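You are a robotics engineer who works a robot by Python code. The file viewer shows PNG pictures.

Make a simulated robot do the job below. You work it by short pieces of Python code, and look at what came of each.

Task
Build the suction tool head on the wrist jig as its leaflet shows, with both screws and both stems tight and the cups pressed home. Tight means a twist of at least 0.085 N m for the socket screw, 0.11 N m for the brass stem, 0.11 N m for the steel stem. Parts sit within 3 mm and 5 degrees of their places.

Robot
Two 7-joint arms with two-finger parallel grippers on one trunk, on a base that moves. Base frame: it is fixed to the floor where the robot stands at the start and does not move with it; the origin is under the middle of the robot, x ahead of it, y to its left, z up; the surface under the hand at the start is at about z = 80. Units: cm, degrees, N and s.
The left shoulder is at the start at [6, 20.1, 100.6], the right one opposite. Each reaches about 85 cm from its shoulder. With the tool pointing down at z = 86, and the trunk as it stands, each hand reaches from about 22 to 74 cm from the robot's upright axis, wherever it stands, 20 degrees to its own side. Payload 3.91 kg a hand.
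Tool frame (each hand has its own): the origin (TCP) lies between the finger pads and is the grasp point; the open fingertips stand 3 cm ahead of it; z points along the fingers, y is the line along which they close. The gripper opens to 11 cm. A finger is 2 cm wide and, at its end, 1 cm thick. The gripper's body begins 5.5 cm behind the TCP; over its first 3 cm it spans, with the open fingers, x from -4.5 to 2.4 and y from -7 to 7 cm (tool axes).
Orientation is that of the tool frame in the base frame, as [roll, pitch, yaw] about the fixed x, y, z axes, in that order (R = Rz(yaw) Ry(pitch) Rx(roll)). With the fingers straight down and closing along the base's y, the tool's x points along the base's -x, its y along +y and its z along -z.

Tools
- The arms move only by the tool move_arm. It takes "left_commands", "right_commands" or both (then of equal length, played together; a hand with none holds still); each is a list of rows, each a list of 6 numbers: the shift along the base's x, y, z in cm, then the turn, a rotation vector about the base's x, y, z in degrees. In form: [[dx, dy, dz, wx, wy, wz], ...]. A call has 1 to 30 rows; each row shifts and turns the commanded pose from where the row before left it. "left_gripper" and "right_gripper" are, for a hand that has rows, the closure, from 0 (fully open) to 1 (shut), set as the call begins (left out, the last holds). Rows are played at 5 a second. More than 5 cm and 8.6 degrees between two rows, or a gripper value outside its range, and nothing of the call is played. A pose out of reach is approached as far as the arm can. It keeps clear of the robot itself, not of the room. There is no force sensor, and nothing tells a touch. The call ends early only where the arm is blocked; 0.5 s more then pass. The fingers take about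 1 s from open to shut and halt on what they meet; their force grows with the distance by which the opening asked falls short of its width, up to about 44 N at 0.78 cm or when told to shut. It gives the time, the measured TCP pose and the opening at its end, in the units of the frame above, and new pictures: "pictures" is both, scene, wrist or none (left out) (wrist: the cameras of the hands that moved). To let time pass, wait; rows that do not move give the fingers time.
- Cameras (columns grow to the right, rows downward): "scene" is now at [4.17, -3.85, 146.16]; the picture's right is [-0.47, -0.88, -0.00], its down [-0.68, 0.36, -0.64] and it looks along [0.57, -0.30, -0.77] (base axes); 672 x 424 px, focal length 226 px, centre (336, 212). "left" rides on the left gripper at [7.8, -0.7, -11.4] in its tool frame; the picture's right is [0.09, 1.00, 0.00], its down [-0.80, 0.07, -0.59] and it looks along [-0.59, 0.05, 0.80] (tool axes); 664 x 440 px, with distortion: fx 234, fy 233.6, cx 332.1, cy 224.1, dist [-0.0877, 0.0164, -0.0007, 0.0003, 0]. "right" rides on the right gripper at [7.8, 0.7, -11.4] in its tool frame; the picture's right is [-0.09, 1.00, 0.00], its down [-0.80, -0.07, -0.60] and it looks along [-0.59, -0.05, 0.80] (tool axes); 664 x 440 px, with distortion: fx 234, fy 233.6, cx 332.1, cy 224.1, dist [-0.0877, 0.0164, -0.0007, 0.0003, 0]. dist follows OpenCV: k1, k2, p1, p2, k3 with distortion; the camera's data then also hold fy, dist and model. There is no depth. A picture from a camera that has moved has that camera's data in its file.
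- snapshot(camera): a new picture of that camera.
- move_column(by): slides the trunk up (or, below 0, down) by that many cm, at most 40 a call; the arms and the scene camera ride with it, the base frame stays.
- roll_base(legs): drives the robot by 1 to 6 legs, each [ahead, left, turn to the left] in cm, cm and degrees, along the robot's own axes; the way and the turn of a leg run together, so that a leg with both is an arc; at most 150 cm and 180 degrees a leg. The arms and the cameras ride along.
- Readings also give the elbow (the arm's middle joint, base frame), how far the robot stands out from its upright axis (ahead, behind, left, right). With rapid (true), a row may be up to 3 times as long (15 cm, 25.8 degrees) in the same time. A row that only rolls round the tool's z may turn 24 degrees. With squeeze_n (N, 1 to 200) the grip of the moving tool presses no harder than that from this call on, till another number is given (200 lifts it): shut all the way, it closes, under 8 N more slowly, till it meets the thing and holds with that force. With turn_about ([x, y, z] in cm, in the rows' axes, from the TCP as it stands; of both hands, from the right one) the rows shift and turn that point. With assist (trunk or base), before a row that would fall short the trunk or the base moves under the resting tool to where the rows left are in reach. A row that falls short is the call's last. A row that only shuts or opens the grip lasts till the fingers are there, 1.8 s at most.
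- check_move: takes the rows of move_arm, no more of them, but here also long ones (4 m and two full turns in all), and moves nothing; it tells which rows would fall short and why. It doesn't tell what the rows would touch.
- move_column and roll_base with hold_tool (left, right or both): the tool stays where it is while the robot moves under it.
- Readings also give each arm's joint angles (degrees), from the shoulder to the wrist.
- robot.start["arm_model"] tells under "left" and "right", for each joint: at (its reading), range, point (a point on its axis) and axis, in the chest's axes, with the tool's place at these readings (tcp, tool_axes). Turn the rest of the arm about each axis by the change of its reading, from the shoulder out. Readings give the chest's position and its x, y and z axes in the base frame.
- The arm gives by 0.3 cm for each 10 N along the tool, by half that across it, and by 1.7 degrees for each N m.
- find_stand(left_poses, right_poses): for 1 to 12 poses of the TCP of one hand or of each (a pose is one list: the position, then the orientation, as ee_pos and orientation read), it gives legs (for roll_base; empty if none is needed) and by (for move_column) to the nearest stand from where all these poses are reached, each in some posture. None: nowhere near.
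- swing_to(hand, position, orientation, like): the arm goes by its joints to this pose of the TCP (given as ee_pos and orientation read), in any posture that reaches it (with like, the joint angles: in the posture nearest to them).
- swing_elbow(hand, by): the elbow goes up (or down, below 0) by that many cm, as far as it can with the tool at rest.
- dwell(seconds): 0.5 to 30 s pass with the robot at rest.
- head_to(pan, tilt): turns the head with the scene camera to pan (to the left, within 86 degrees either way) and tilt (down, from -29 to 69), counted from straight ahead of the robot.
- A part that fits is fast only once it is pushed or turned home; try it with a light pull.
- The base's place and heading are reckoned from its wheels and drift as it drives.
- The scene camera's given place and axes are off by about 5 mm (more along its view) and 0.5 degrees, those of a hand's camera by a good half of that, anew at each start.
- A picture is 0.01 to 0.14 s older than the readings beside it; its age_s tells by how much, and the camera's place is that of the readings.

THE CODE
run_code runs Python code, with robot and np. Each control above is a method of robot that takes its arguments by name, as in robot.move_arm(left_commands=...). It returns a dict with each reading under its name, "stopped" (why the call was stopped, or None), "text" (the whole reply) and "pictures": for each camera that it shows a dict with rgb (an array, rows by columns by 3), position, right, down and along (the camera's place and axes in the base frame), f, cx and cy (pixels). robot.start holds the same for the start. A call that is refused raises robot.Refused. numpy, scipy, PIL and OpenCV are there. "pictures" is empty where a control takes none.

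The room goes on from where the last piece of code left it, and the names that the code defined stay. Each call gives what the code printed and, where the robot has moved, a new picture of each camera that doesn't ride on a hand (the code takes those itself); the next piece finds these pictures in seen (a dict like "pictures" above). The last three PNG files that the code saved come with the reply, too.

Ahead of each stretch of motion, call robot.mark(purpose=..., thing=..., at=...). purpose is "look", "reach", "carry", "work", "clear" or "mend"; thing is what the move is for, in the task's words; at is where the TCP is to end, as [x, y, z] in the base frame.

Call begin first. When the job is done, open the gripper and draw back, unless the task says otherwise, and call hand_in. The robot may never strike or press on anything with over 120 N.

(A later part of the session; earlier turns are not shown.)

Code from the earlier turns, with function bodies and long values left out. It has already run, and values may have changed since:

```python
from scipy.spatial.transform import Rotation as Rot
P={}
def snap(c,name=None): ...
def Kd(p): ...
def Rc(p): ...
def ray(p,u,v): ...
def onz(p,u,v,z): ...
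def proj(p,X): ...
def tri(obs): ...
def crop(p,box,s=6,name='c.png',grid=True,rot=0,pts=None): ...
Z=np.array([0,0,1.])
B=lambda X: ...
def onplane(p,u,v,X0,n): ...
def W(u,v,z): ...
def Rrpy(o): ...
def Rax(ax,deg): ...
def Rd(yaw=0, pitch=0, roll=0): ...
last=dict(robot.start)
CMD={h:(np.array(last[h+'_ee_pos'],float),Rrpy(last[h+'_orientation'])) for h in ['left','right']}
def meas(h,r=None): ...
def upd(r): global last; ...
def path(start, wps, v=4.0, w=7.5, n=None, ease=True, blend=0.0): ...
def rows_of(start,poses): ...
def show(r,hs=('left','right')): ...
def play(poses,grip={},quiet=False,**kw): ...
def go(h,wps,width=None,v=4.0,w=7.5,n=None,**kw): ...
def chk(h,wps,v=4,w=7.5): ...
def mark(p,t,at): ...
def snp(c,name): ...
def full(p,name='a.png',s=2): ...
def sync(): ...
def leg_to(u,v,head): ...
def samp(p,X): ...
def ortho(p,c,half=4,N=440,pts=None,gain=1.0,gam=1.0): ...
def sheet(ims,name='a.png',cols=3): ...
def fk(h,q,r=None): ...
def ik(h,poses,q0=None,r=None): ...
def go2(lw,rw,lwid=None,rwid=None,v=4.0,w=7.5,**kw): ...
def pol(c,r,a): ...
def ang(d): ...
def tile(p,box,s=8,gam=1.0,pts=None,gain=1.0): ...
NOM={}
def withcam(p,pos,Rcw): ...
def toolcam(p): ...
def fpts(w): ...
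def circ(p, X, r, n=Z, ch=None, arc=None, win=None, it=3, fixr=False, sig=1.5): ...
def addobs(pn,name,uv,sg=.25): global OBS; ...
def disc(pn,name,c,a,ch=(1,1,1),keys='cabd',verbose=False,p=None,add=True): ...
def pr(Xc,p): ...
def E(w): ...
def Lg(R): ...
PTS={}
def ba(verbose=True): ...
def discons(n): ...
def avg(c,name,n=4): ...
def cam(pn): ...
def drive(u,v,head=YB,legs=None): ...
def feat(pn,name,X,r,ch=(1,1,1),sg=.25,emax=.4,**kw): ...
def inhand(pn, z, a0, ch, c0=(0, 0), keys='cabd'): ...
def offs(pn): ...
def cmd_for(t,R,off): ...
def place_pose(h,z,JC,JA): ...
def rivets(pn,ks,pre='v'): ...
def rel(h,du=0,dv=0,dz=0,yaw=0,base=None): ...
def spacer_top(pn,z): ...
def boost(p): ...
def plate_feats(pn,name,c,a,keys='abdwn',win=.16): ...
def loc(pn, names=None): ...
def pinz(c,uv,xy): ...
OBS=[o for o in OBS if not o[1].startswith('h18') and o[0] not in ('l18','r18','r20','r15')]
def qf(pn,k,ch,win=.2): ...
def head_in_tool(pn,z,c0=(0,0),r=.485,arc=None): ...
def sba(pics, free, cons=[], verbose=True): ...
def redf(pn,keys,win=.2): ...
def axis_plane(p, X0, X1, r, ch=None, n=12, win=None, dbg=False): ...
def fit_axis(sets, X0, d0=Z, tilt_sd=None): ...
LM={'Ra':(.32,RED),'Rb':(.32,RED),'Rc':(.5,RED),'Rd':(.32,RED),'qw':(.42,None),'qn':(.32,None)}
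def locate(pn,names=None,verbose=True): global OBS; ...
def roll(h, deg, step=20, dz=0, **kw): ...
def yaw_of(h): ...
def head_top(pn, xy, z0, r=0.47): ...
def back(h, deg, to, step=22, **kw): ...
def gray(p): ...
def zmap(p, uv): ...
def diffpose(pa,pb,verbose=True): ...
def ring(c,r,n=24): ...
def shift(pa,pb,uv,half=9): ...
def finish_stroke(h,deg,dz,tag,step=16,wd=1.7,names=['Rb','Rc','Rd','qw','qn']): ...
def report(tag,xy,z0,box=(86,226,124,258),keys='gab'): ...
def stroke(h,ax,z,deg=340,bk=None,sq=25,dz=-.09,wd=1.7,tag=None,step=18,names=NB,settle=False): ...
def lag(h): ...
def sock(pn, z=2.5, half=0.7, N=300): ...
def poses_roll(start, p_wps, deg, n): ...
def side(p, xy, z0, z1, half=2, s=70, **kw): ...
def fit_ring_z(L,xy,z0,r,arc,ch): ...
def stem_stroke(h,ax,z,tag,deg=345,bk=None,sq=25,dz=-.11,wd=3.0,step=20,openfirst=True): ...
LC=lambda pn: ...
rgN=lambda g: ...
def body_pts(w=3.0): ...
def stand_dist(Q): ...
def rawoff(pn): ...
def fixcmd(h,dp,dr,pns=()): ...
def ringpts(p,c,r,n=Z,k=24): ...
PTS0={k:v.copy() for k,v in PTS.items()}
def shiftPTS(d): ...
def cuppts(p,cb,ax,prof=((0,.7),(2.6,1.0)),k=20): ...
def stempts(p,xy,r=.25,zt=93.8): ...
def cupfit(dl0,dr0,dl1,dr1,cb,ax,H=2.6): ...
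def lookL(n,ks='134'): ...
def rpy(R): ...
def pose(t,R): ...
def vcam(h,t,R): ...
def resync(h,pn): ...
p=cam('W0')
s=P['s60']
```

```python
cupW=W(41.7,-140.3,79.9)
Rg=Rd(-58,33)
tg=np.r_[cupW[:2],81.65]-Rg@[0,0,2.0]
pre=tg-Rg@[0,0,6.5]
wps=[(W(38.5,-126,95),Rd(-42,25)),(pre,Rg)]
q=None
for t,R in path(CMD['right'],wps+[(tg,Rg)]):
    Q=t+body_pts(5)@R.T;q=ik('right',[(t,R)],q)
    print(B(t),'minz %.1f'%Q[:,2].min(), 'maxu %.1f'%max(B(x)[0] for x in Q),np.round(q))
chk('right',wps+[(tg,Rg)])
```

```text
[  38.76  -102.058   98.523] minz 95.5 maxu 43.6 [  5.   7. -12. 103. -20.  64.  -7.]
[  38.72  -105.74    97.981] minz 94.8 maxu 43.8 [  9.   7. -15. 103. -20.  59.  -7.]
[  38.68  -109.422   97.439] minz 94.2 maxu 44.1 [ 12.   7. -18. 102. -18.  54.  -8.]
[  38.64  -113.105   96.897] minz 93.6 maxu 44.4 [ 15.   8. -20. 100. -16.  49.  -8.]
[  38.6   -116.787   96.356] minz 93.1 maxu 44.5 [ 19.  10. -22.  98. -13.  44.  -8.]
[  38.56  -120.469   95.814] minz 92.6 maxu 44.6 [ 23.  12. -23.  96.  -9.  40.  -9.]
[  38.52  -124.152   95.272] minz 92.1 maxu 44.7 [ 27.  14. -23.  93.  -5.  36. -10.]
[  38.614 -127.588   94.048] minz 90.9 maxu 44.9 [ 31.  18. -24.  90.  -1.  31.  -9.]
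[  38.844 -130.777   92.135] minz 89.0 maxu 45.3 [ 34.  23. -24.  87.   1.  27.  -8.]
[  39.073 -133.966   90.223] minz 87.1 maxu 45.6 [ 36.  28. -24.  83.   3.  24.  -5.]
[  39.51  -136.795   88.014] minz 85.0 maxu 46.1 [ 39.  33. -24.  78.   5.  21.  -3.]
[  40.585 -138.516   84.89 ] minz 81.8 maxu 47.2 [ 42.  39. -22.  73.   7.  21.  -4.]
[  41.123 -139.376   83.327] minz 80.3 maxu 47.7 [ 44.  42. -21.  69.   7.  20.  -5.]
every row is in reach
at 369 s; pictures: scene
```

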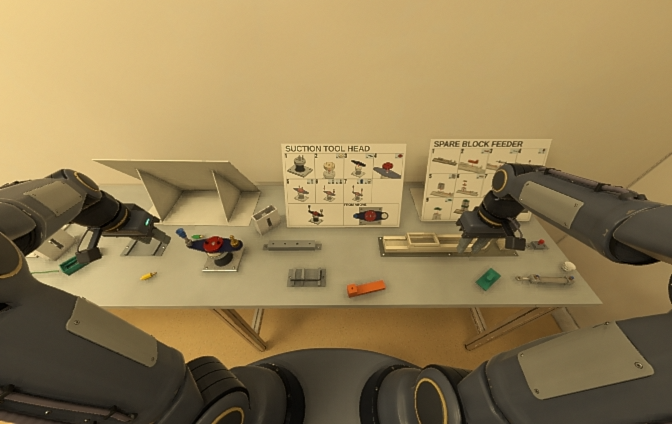

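```python
mark('reach','white cup',tg)
go('right',wps,width=5.0)
avg('right','W1')
full(P['W1'],'a.png')
sheet([tile(P['W1'],(305,135,365,195),15,gam=1)],'b.png')
```

```text
right uvz [  39.244 -136.327   88.7  ] err [-0.003  0.047 -0.079] rot [-0.04 -0.12  0.15] w 5.03 j [37.7, 31.3, -25.5, 79.5, 5.8, 21.4, -4.1]
at 372 s; pictures: scene, a.png, b.png
```

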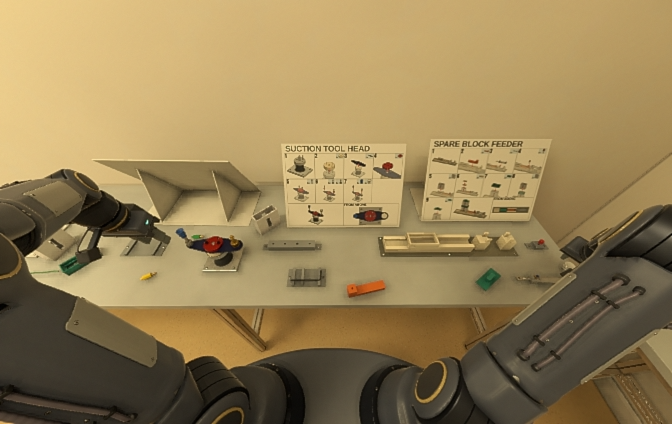

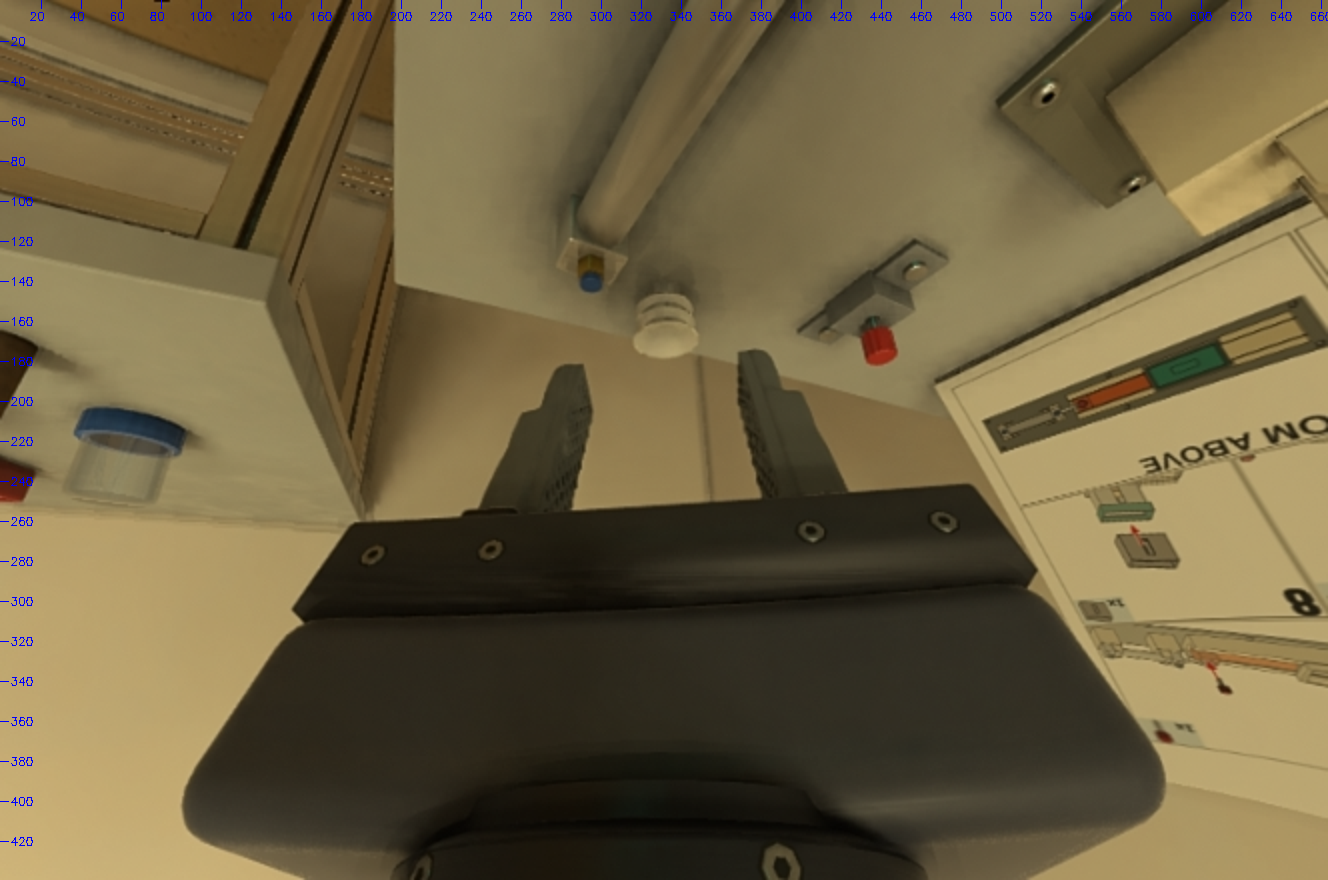

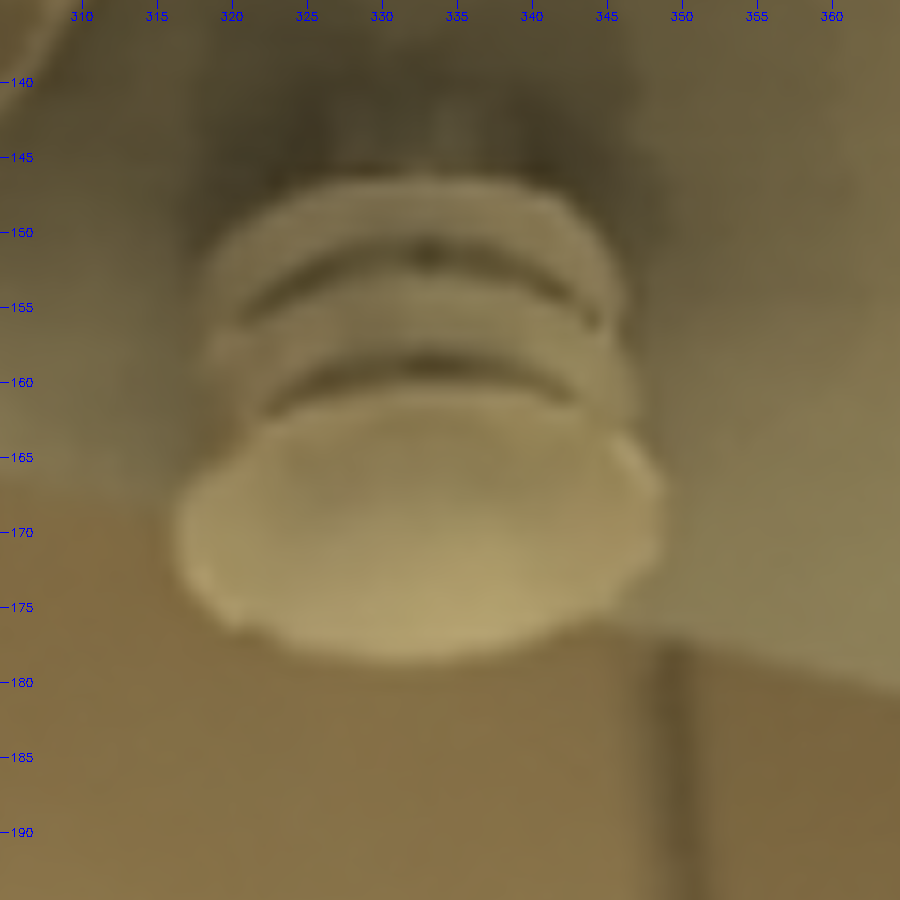

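```python
p=cam('W1');p0=cam('W0')
X0,r0,e=circ(p0,onz(p0,61,189.3,82.5),1.42,ch=(-1,-1,-1),win=.35);uv0=proj(p0,X0)[0]
X1,r1,e1=circ(p,onz(p,332.6,169.4,82.5),1.42,ch=(-1,-1,-1),win=.25);uv1=proj(p,X1)[0]
print(B(X0),r0,B(X1),r1,e1)
Xl,res=tri([(p0,*uv0),(p,*uv1)]);print(B(Xl),res)
Xf,res=tri([(p0,50,160.5),(p,294.5,141.5)]);print('fitting',B(Xf),res)
cW=np.r_[X1[:2],79.9]
sheet([side(p,X1,78.5,84.5,half=2.5,s=110,gain=1.4,gam=.8),tile(P['W1'],(305,125,365,185),11,gain=1.5,gam=.8,pts=np.r_[ringpts(p,cW,.8),ringpts(p,X1,r1)])],'a.png')
```

```text
[  41.642 -140.068   82.5  ] 1.4279310569897483 [  41.75  -140.155   82.5  ] 1.41259538456027 0.36229009559711206
[  41.598 -139.887   82.664] [array([-0.2,  0.2]), array([-0. , -0.4])]
fitting [  37.375 -137.616   82.856] [array([-0.1,  0.2]), array([-0.2, -0.4])]
at 372 s; pictures: a.png
```

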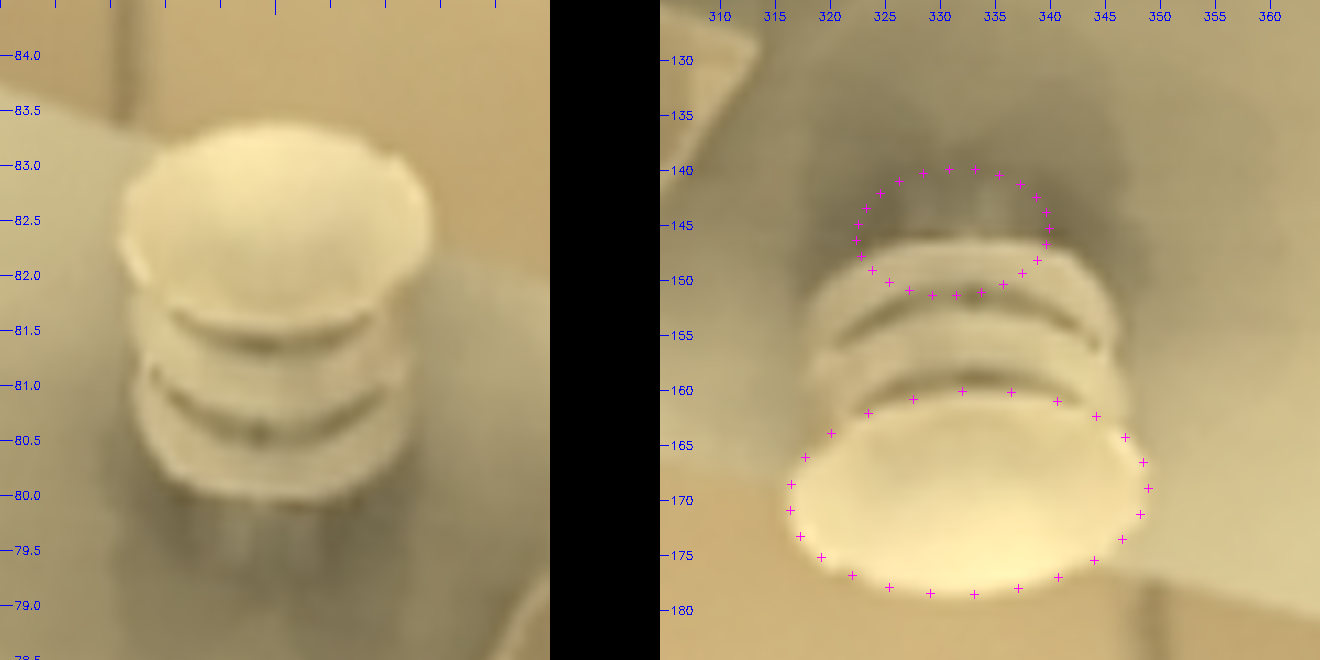

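```python
cupW=W(41.72,-140.10,79.9)
tg=np.r_[cupW[:2],81.70]-Rg@[0,0,2.0]
mark('reach','white cup',tg)
go('right',[(tg,Rg)],v=2.0)
avg('right','W2')
p=cam('W2');t,R=p['true']
X2,r2,e2=circ(p,np.r_[cupW[:2],82.5],1.4,ch=None,win=.2);print(B(X2),r2,e2,R.T@(X2-t))
sheet([tile(P['W2'],(275,140,390,235),9,gain=1.4,gam=.8,pts=np.r_[ringpts(p,cupW,.85),ringpts(p,np.r_[cupW[:2],82.5],1.4)])],'a.png')
```

```text
right uvz [  41.137 -139.211   83.38 ] err [-0.006 -0.035  0.003] rot [-0.08 -0.05  0.1 ] w 5.03 j [43.1, 41.0, -21.7, 70.7, 8.2, 20.1, -5.5]
[  41.657 -140.109   82.5  ] 1.3692150836895487 0.8092561320030662 [-0.437 -0.099  1.321]
at 374 s; pictures: scene, a.png
```

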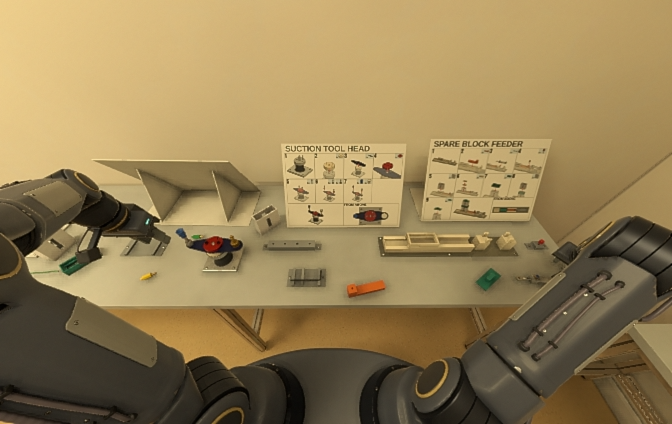

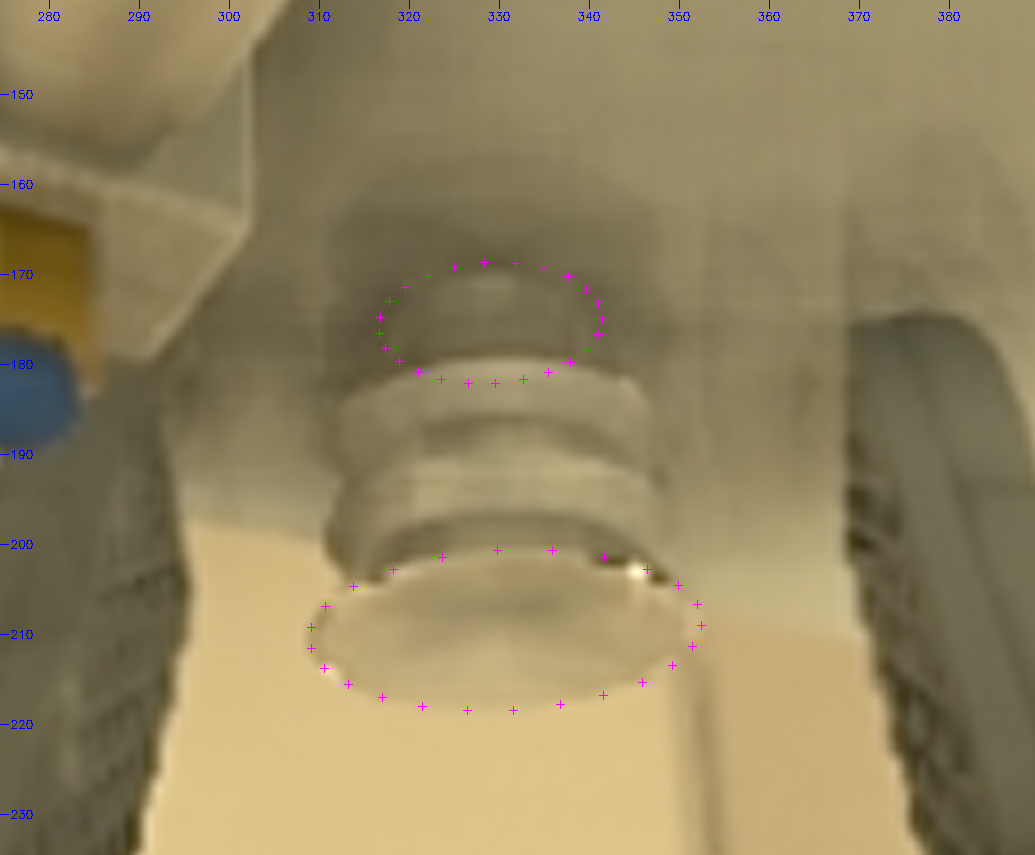

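```python
t,R=CMD['right']
go('right',[(t+R@[0,-.12,0],R)],width=0,n=2,squeeze_n=30)
avg('right','W3')
print(last['right_width'],robot.snapshot(camera='right').get('right_width'))
p=cam('W3')
sheet([tile(P['W3'],(275,140,390,235),9,gain=1.4,gam=.8,pts=np.r_[ringpts(p,cupW,.72),ringpts(p,np.r_[cupW[:2],82.5],1.4)])],'a.png')
```

```text
right uvz [  41.163 -139.092   83.41 ] err [0.122 0.148 0.033] rot [0.21 0.23 0.25] w 2.49 j [43.0, 41.1, -21.9, 70.4, 8.1, 20.6, -5.4]
2.49 None
at 376 s; pictures: scene, a.png
```

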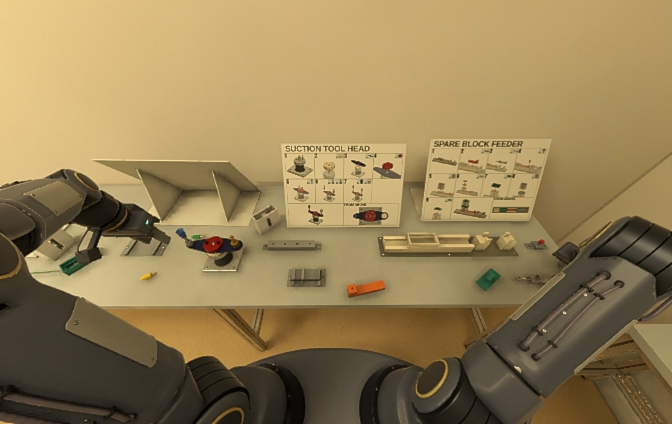

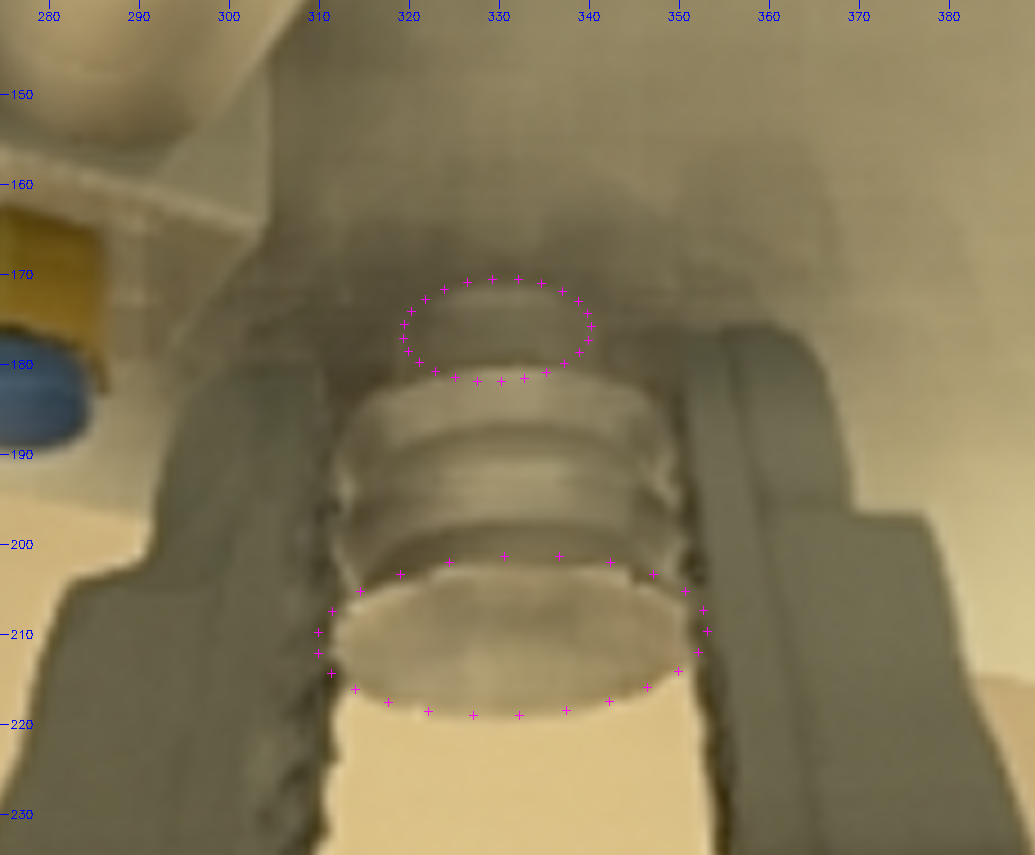

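```python
import io,contextlib
tW,RW=cam('W3')['true']
cW=RW.T@(cupW-tW);aW=RW.T@Z;print(cW,aW)
p=cam('W0o')
sheet([tile(P['W0o'],(135,140,195,200),10,gam=.8),tile(P['W0o'],(195,75,305,195),7,gam=.8,pts=[proj(p,PTS[k])[0] for k in('v1','v3','v4','Rc','Rd')])],'a.png')
for k,uv in(('v4',(211.7,94)),('v3',(286.2,97.3)),('Rc',(232.8,165))):
    X_=onz(p,*uv,PTS[k][2]);X_,_,e=circ(p,X_,LM[k][0],ch=LM[k][1],fixr=True,win=.2);print(k,B(X_-PTS0[k]),e)
```

```text
[0.892 0.003 3.535] [-0.542 -0.001 -0.841]
v4 [ 0.012 -0.186  0.   ] 0.2720296145118799
v3 [ 0.002 -0.244  0.   ] 0.40158196164576
Rc [-0.031 -0.283  0.   ] 0.5335667718813053
at 376 s; pictures: a.png
```

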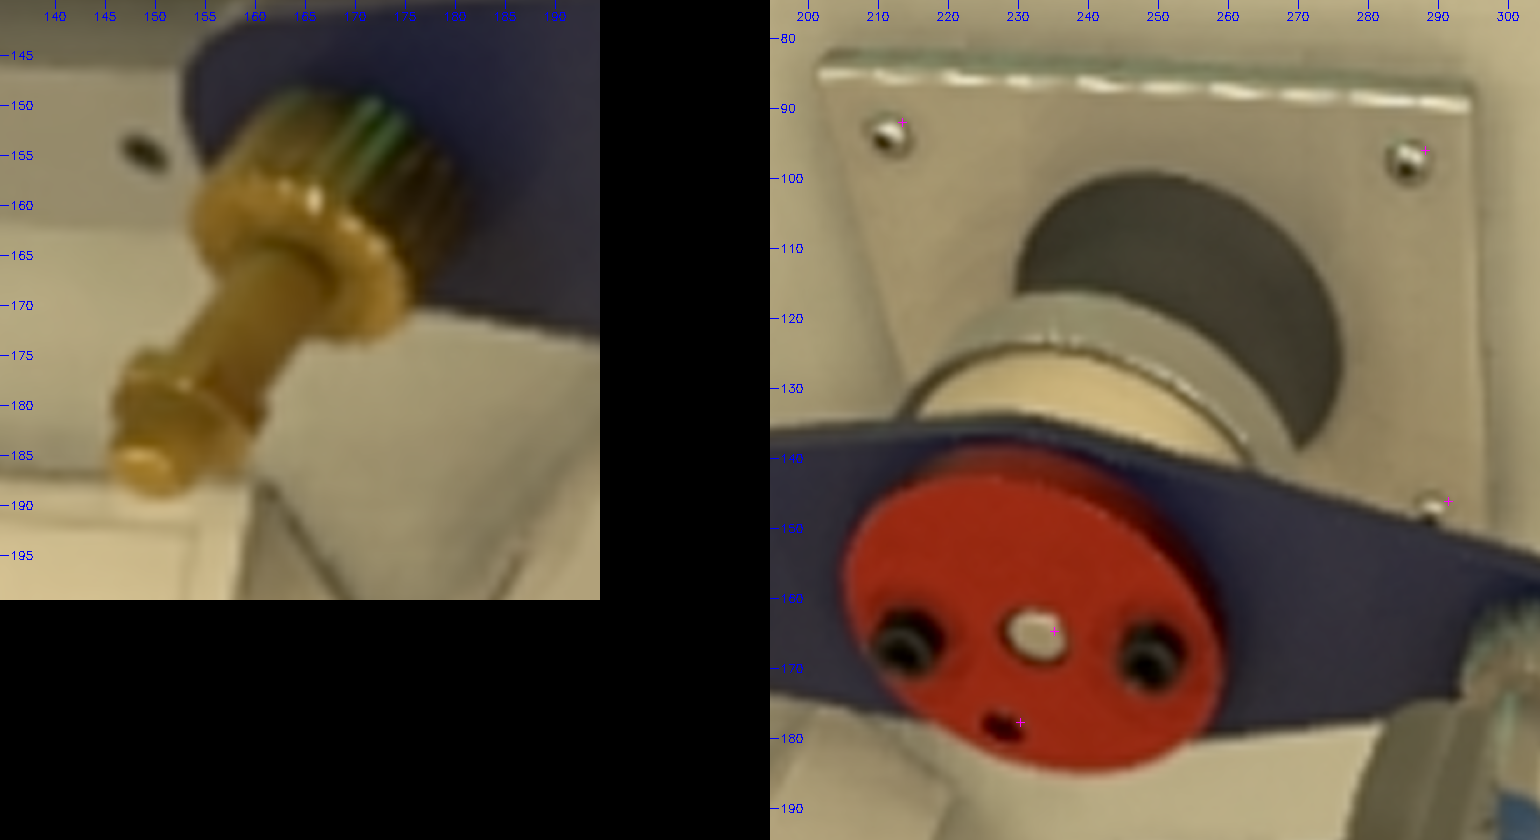

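```python
dsh=W(0,-.24,0)-W(-.19,.05,0)
shiftPTS(W(0,-.24,0))
def reg(n,ks):
    with contextlib.redirect_stdout(io.StringIO()):
        rivets(n,ks)
        feat(n,'Rc',PTS['Rc'],.5,ch=(1,-.6,-.2),fixr=True,win=.16,emax=.6)
        feat(n,'Rd',PTS['Rd'],.32,ch=(1,-.6,-.2),fixr=True,win=.14,emax=.6)
    p=loc(n);print(n,B(offs(n)[0]),B(Lg(offs(n)[1])),[(o[1],np.round(proj(p,PTS[o[1]])[0]-o[2:4],2).tolist()) for o in OBS if o[0]==n]);return p
po=reg('W0o','34')
old=cam('B4o');old=withcam(P['B4o'],old['position']+dsh,Rc(old).T)
print(shift('r55','B4o',(433,218),8))
barbB,res=tri([(po,149.6,186.2),(old,433.6,220.9)]);print(B(barbB),res,B(PTS['qw']))
Rp=Rd(72,33)
hov=np.r_[barbB[:2],95.1]-Rp@cW
t,R=CMD['right']
wps=[(t+W(-.5,.9,2.6),R),(W(39,-132,92),R),(W(39,-112,98),Rd(-32,31)),(W(41,-75,100.5),Rd(25,30)),(hov+W(-.6,-4,1.6),Rp),(hov,Rp)]
q=None;pp=path(CMD['right'],wps,4.4,7.5);print(len(pp))
for t,R in pp:
    Q=t+body_pts(2.5)@R.T;q=ik('right',[(t,R)],q)
    print(B(t),'minz %.1f'%Q[:,2].min(), 'maxu %.1f'%max(B(x)[0] for x in Q),np.round(q))
chk('right',wps,4.4)
```

```text
W0o [-0.004  0.046  0.053] [-0.054  0.021  0.024] [('v3', [-0.17, -0.09]), ('v4', [-0.47, -0.32]), ('Rc', [0.31, -0.1]), ('Rd', [0.02, 0.33])]
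[0.737 0.204 0.974]
[ 44.776 -34.976  93.661] [array([0.1, 0.3]), array([-0.1, -0.3])] [ 44.856 -34.99   89.1  ]
26
[  40.651 -138.538   85.405] minz 82.3 maxu 47.3 [ 42.  39. -23.  72.   8.  21.  -5.]
[  39.891 -135.664   88.519] minz 85.5 maxu 46.5 [ 36.  32. -27.  80.   5.  21.  -2.]
[  39.134 -132.549   91.478] minz 88.4 maxu 45.7 [ 28.  26. -32.  87.   1.  21.   2.]
[  39.    -128.558   93.033] minz 90.0 maxu 45.4 [ 22.  20. -34.  94.  -3.  20.   2.]
[  39.    -124.38    94.286] minz 91.2 maxu 45.0 [ 15.  15. -36. 100.  -8.  20.   4.]
[  39.    -120.201   95.54 ] minz 92.5 maxu 44.6 [  8.   9. -37. 106. -16.  21.   7.]
[  39.    -116.023   96.793] minz 93.7 maxu 44.2 [  3.   4. -36. 111. -25.  23.  13.]
[  39.009 -111.838   98.011] minz 94.9 maxu 43.7 [  0.  -1. -32. 115. -32.  27.  18.]
[  39.244 -107.492   98.305] minz 95.2 maxu 43.3 [ -3.  -4. -28. 119. -36.  28.  20.]
[  39.479 -103.145   98.598] minz 95.5 maxu 42.8 [ -5.  -6. -24. 122. -38.  29.  21.]
[ 39.714 -98.799  98.892] minz 95.8 maxu 42.5 [ -8.  -7. -20. 125. -38.  30.  21.]
[ 39.949 -94.453  99.186] minz 96.1 maxu 42.5 [-12.  -7. -17. 127. -38.  31.  22.]
[ 40.183 -90.106  99.479] minz 96.4 maxu 42.6 [-15.  -6. -13. 127. -37.  32.  21.]
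[ 40.418 -85.76   99.773] minz 96.7 maxu 43.1 [-19.  -3. -10. 127. -35.  32.  21.]
[ 40.653 -81.414 100.067] minz 97.0 maxu 43.6 [-22.  -0.  -6. 126. -33.  33.  20.]
[ 40.888 -77.068 100.36 ] minz 97.3 maxu 44.7 [-25.   3.  -3. 124. -31.  33.  18.]
[ 41.184 -72.72  100.477] minz 97.4 maxu 45.6 [-27.   8.  -0. 122. -29.  32.  16.]
[ 41.534 -68.372 100.434] minz 97.3 maxu 46.5 [-29.  12.   2. 119. -29.  31.  15.]
[ 41.885 -64.024 100.39 ] minz 97.3 maxu 47.4 [-31.  18.   5. 115. -28.  31.  13.]
[ 42.236 -59.676 100.346] minz 97.3 maxu 48.2 [-32.  23.   8. 110. -27.  31.  10.]
[ 42.586 -55.327 100.303] minz 97.2 maxu 48.9 [-33.  29.  11. 104. -26.  32.   7.]
[ 42.937 -50.979 100.259] minz 97.2 maxu 49.6 [-33.  35.  14.  98. -25.  33.   3.]
[ 43.288 -46.631 100.216] minz 97.1 maxu 50.2 [-34.  41.  17.  90. -25.  36.  -2.]
[ 43.638 -42.283 100.172] minz 97.1 maxu 50.8 [-35.  47.  20.  82. -25.  39.  -7.]
[ 44.114 -38.102  99.353] minz 96.3 maxu 51.3 [-37.  54.  21.  73. -25.  41.  -9.]
[ 44.415 -36.096  98.55 ] minz 95.5 maxu 51.6 [-39.  58.  21.  69. -25.  42.  -9.]
every row is in reach
at 376 s; pictures: scene
```

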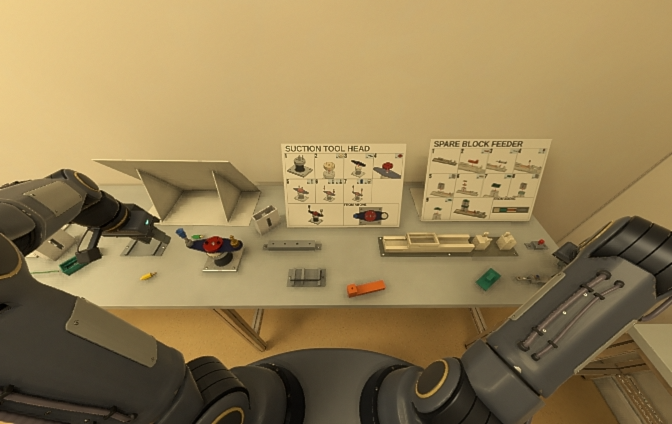

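```python
mark('carry','white cup',hov-Z*2.0)
go('right',wps,v=4.4)
avg('right','W4');avg('left','W4o')
full(P['W4'],'a.png')
sheet([tile(P['W4'],(290,120,375,230),8,gam=.8),tile(P['W4o'],(90,150,190,260),8,gam=.8)],'b.png')
```

```text
right uvz [ 44.454 -36.25   98.45 ] err [ 0.04  -0.154 -0.1  ] rot [ 0.16 -0.14 -0.15] w 2.49 j [-41.4, 56.4, 16.3, 70.1, -20.4, 40.6, -11.3]
at 383 s; pictures: scene, a.png, b.png
```

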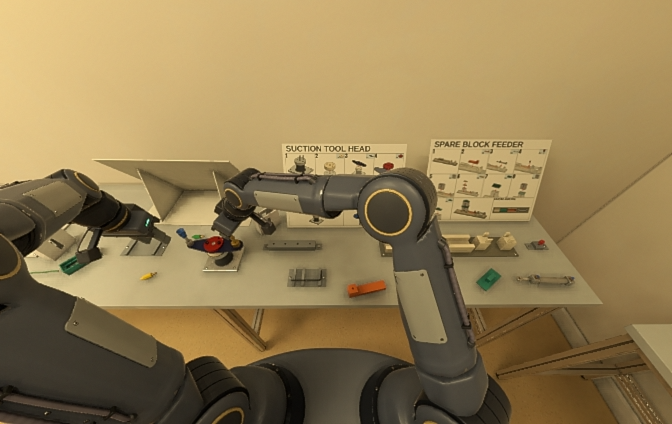

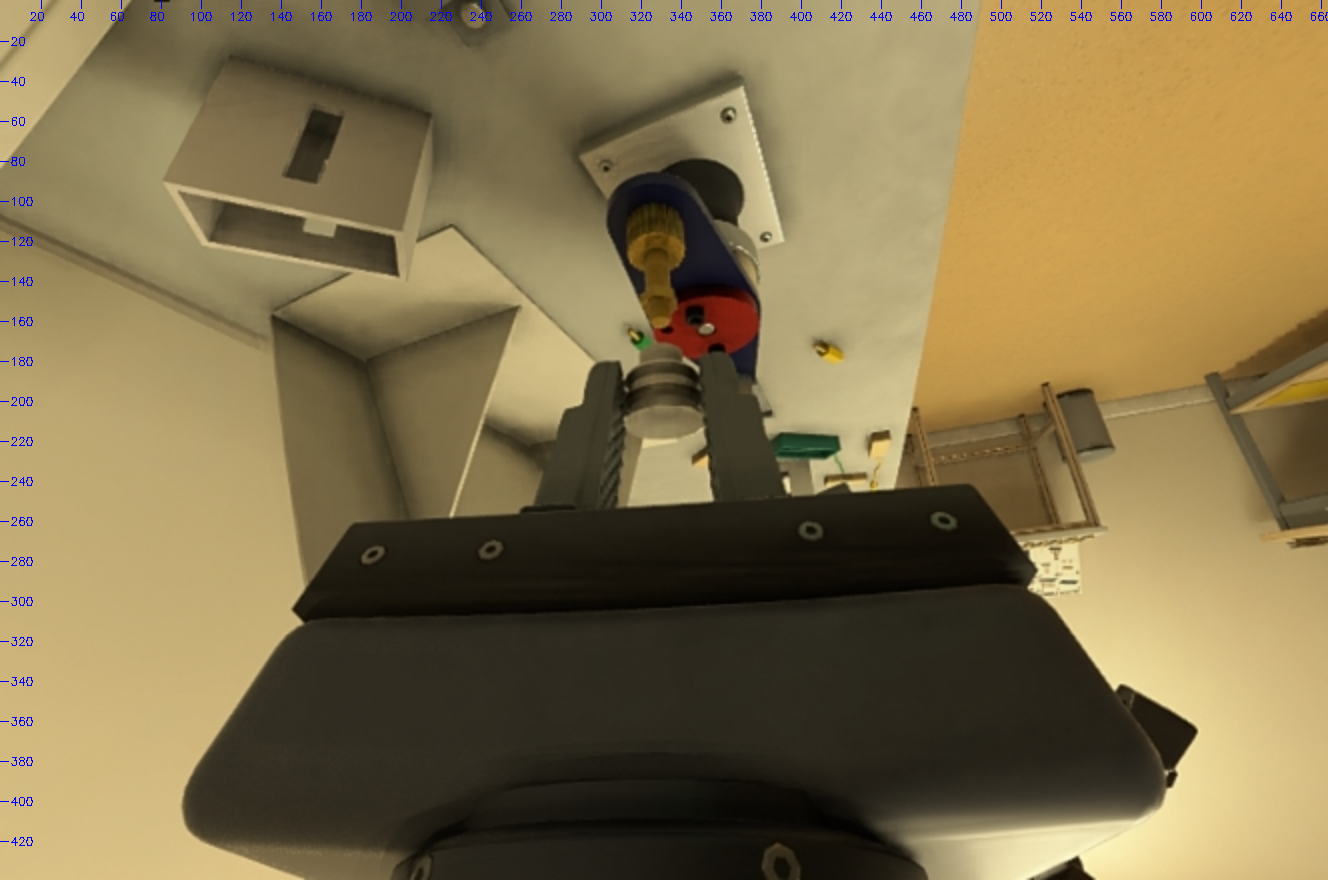

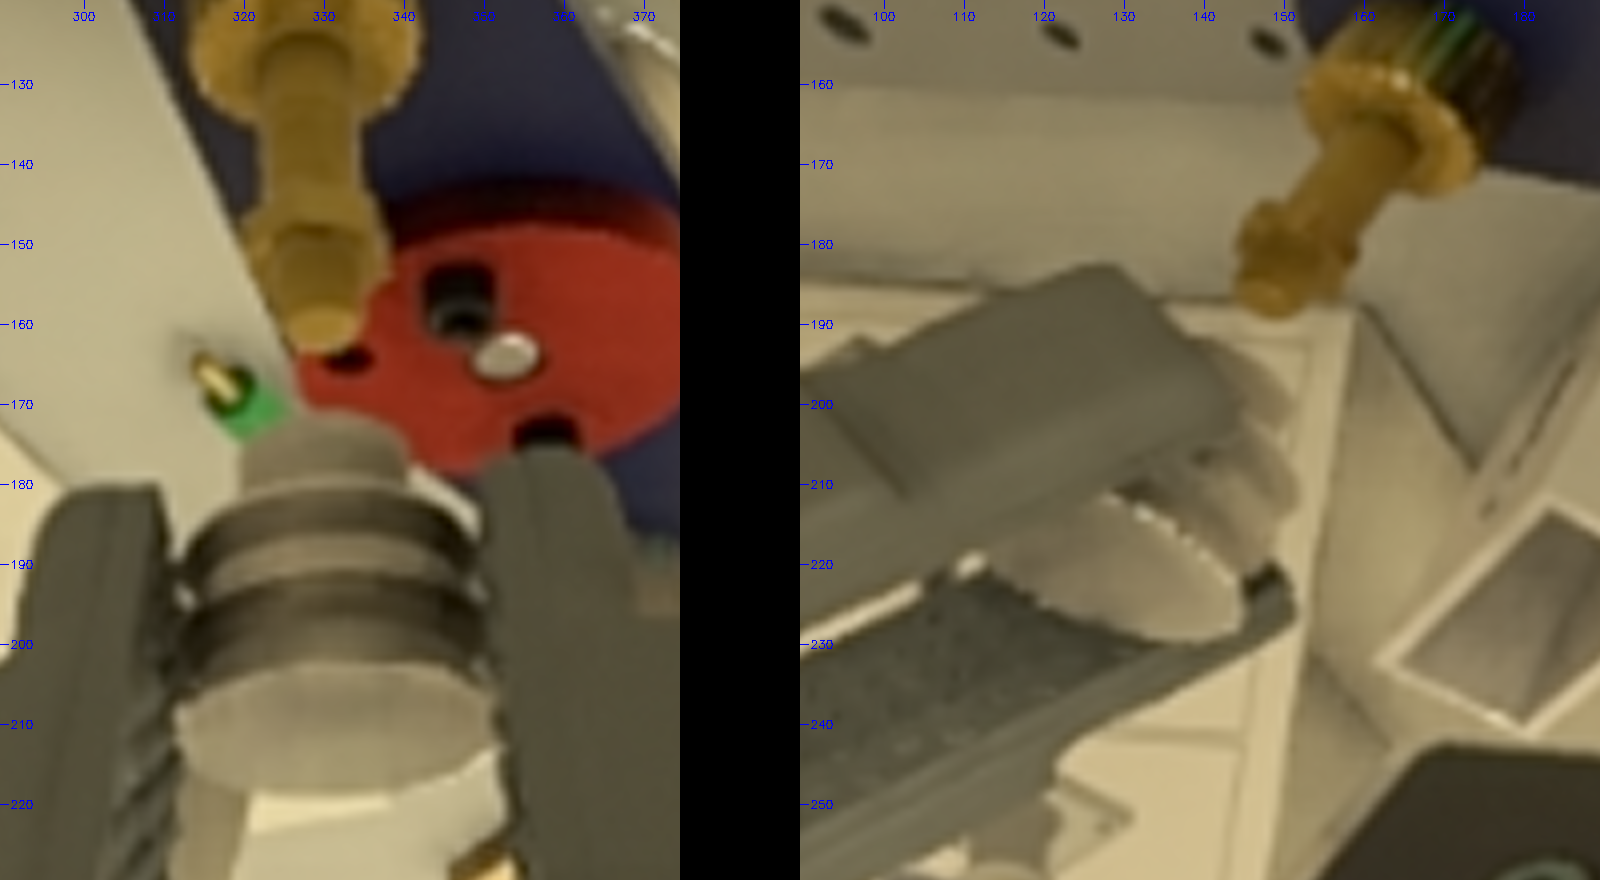

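```python
pl=reg('W4','234');pr_=reg('W4o','34')
X,res=tri([(pl,329.8,160.6),(pr_,148.3,186.3)]);print('barb',B(X),res)
t,R=pl['true'];cb=t+R@cW;ax=R@aW;print('cup',B(cb),B(ax))
prof=((0,.7),(1.0,1.26),(2.6,1.4))
sheet([tile(P['W4'],(305,140,360,225),11,gam=.8,pts=np.r_[cuppts(pl,cb,ax,prof),stempts(pl,X,.33,X[2])]),tile(P['W4o'],(105,170,170,240),14,gam=.8,pts=np.r_[cuppts(pr_,cb,ax,prof),stempts(pr_,X,.33,X[2])])],'a.png')
```

```text
W4 [-0.013  0.008 -0.016] [ 0.196 -0.089 -0.079] [('v2', [0.51, 0.24]), ('v3', [-0.23, -0.18]), ('v4', [-0.01, -0.26]), ('Rc', [-0.06, -0.15]), ('Rd', [-0.0, 0.36])]
W4o [ 0.003  0.163 -0.009] [-0.071  0.039  0.043] [('v3', [-0.25, -0.33]), ('v4', [-0.34, -0.08]), ('Rc', [0.29, 0.03]), ('Rd', [0.1, 0.18])]
barb [ 44.707 -34.883  93.716] [array([ 0.3, -0.4]), array([0.1, 0.4])]
cup [ 44.77  -34.957  95.089] [-0.002 -0.007  1.   ]
at 383 s; pictures: a.png
```

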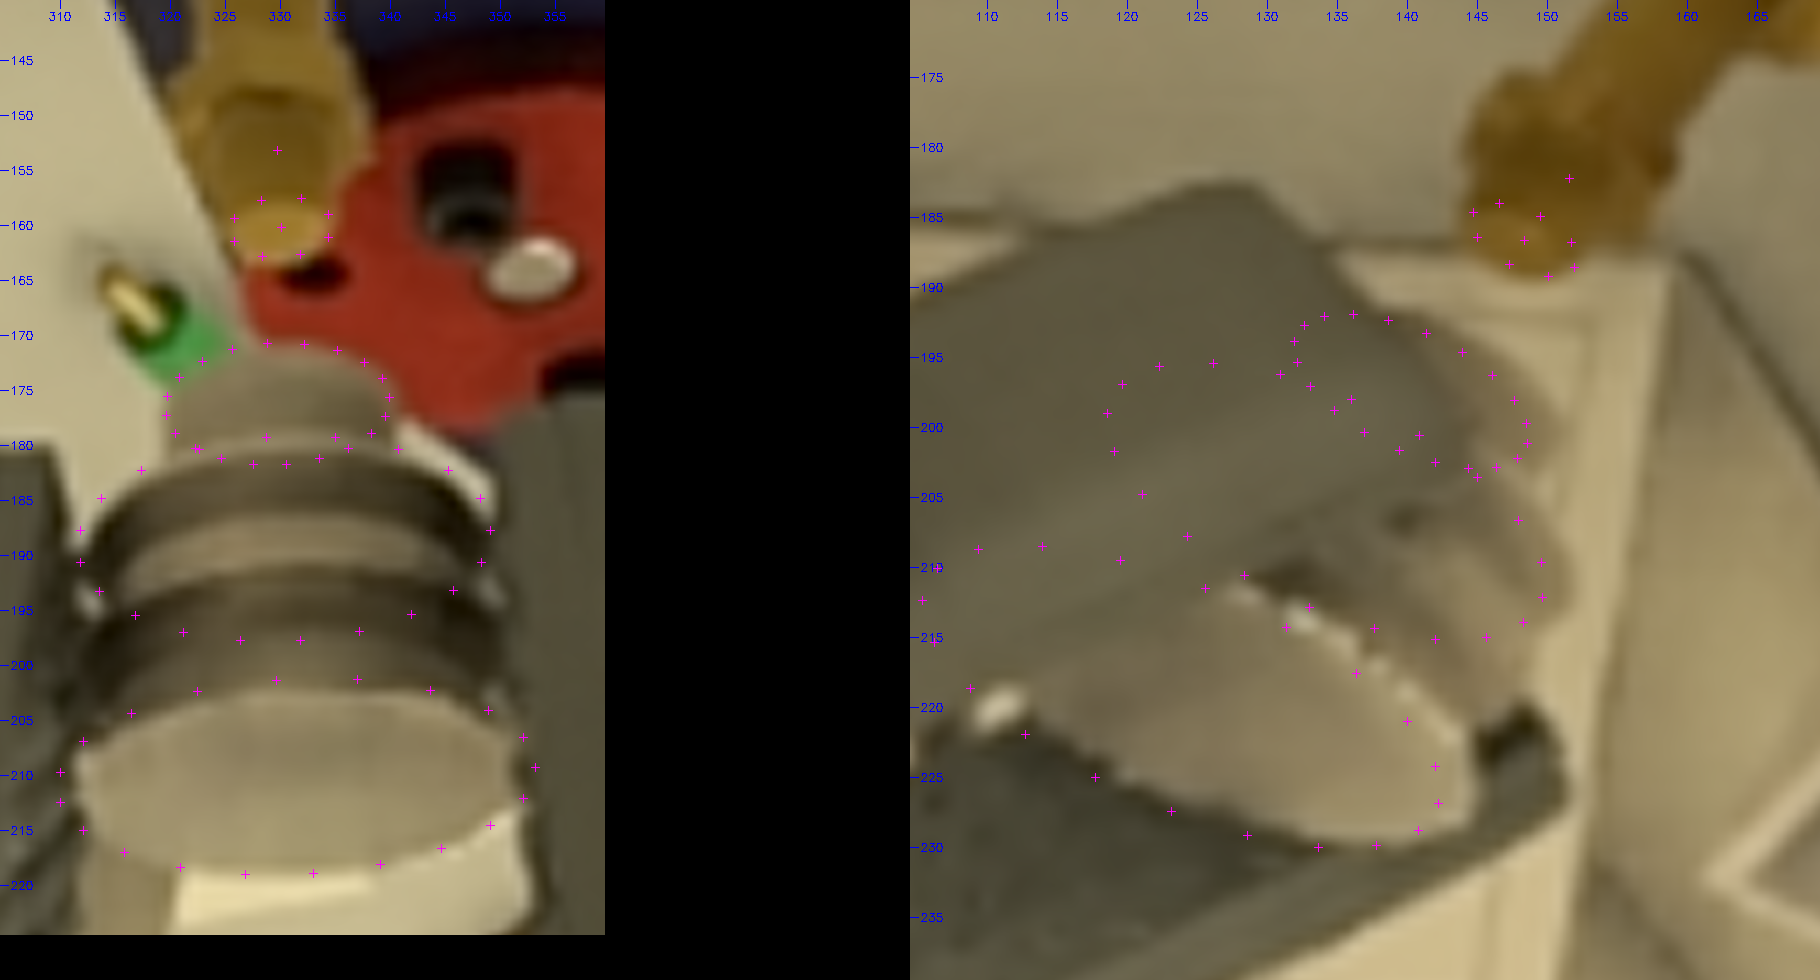

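```python
a,b=cupfit([.15,0],[2.1,-.2],[-.2,.4],[2.4,-.2],cb,ax)
ax2=(b-a)/np.linalg.norm(b-a)
sheet([tile(P['W4'],(305,140,360,225),11,gam=.8,pts=np.r_[cuppts(pl,a,ax2,prof),stempts(pl,X,.33,X[2])]),tile(P['W4o'],(105,170,170,240),14,gam=.8,pts=np.r_[cuppts(pr_,a,ax2,prof),stempts(pr_,X,.33,X[2])])],'a.png')
print('barb-cup',B(X-a))
```

```text
base [ 44.812 -34.825  95.006] [array([-0.,  0.]), array([-0., -0.])] lip [ 44.826 -34.83   97.63 ] [array([ 0.2, -0.3]), array([0. , 0.2])] axis [ 0.005 -0.002  1.   ] 2.6244954317731852
barb-cup [-0.105 -0.058 -1.29 ]
at 383 s; pictures: a.png
```

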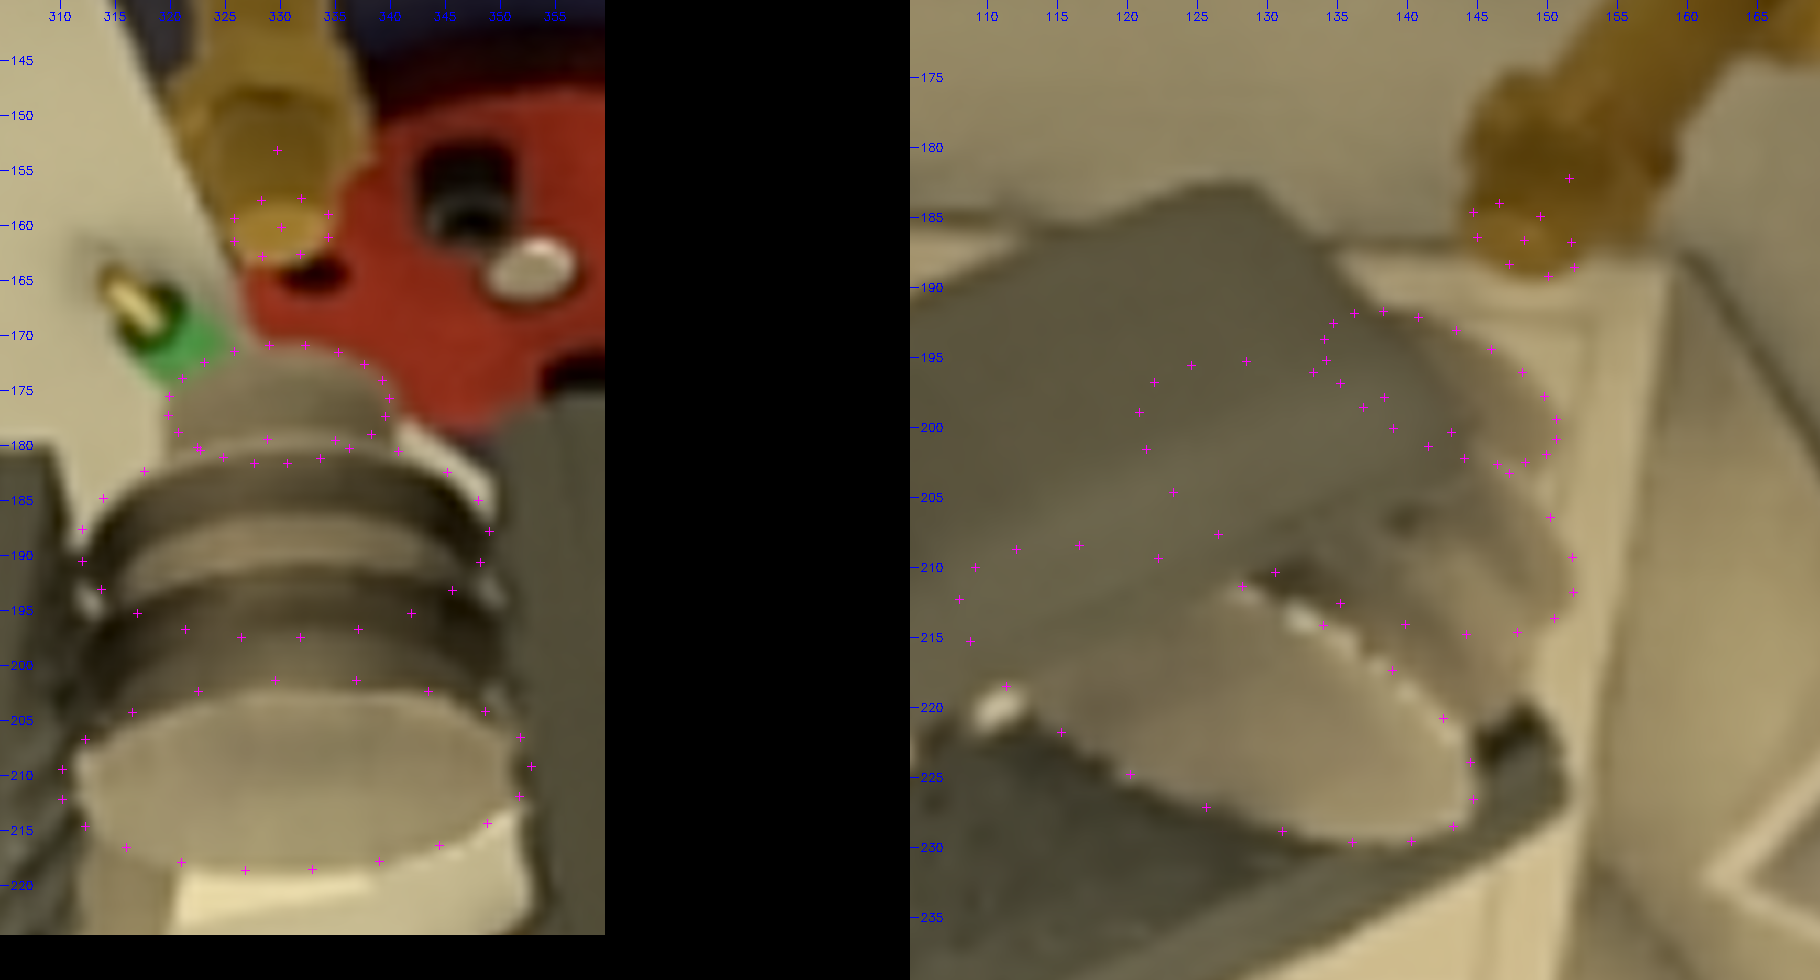

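```python
cW2=R.T@(a-t);aW2=R.T@ax2;barbB=X.copy()
go('right',[rel('right',-.095,-.055,-1.06)],n=3)
def lookR(n):
    avg('right',n);avg('left',n+'o')
    p=reg(n,'234');t,R=p['true'];a=t+R@cW2
    print('cup',B(a),'barb-cup',B(barbB-a),'in hand',shift('W4',n,(331,198),14),'left view',shift('W4o',n+'o',(232,162),25))
    sheet([tile(P[n],(305,140,360,225),11,gam=.8,pts=np.r_[cuppts(p,a,R@aW2,prof),stempts(p,X,.33,X[2])]),tile(P[n+'o'],(110,160,175,230),14,gam=.8,pts=np.r_[cuppts(pr_,a,R@aW2,prof),stempts(pr_,X,.33,X[2])])],'a.png')
lookR('W5')
```

```text
right uvz [ 44.391 -36.071  97.56 ] err [0.071 0.08  0.07 ] rot [ 0.16 -0.14 -0.15] w 2.49 j [-41.4, 56.9, 16.0, 71.1, -20.7, 39.1, -11.0]
W5 [-0.009  0.064  0.027] [ 0.22   0.017 -0.16 ] [('v2', [0.93, 0.46]), ('v3', [0.22, -0.07]), ('v4', [0.52, -0.29]), ('Rc', [0.69, 0.0]), ('Rd', [-1.45, -0.08])]
cup [ 44.717 -34.823  93.988] barb-cup [-0.009 -0.06  -0.272] in hand [0.08  0.025 0.996] left view [-0.09   0.011  0.998]
at 384 s; pictures: scene, a.png
```

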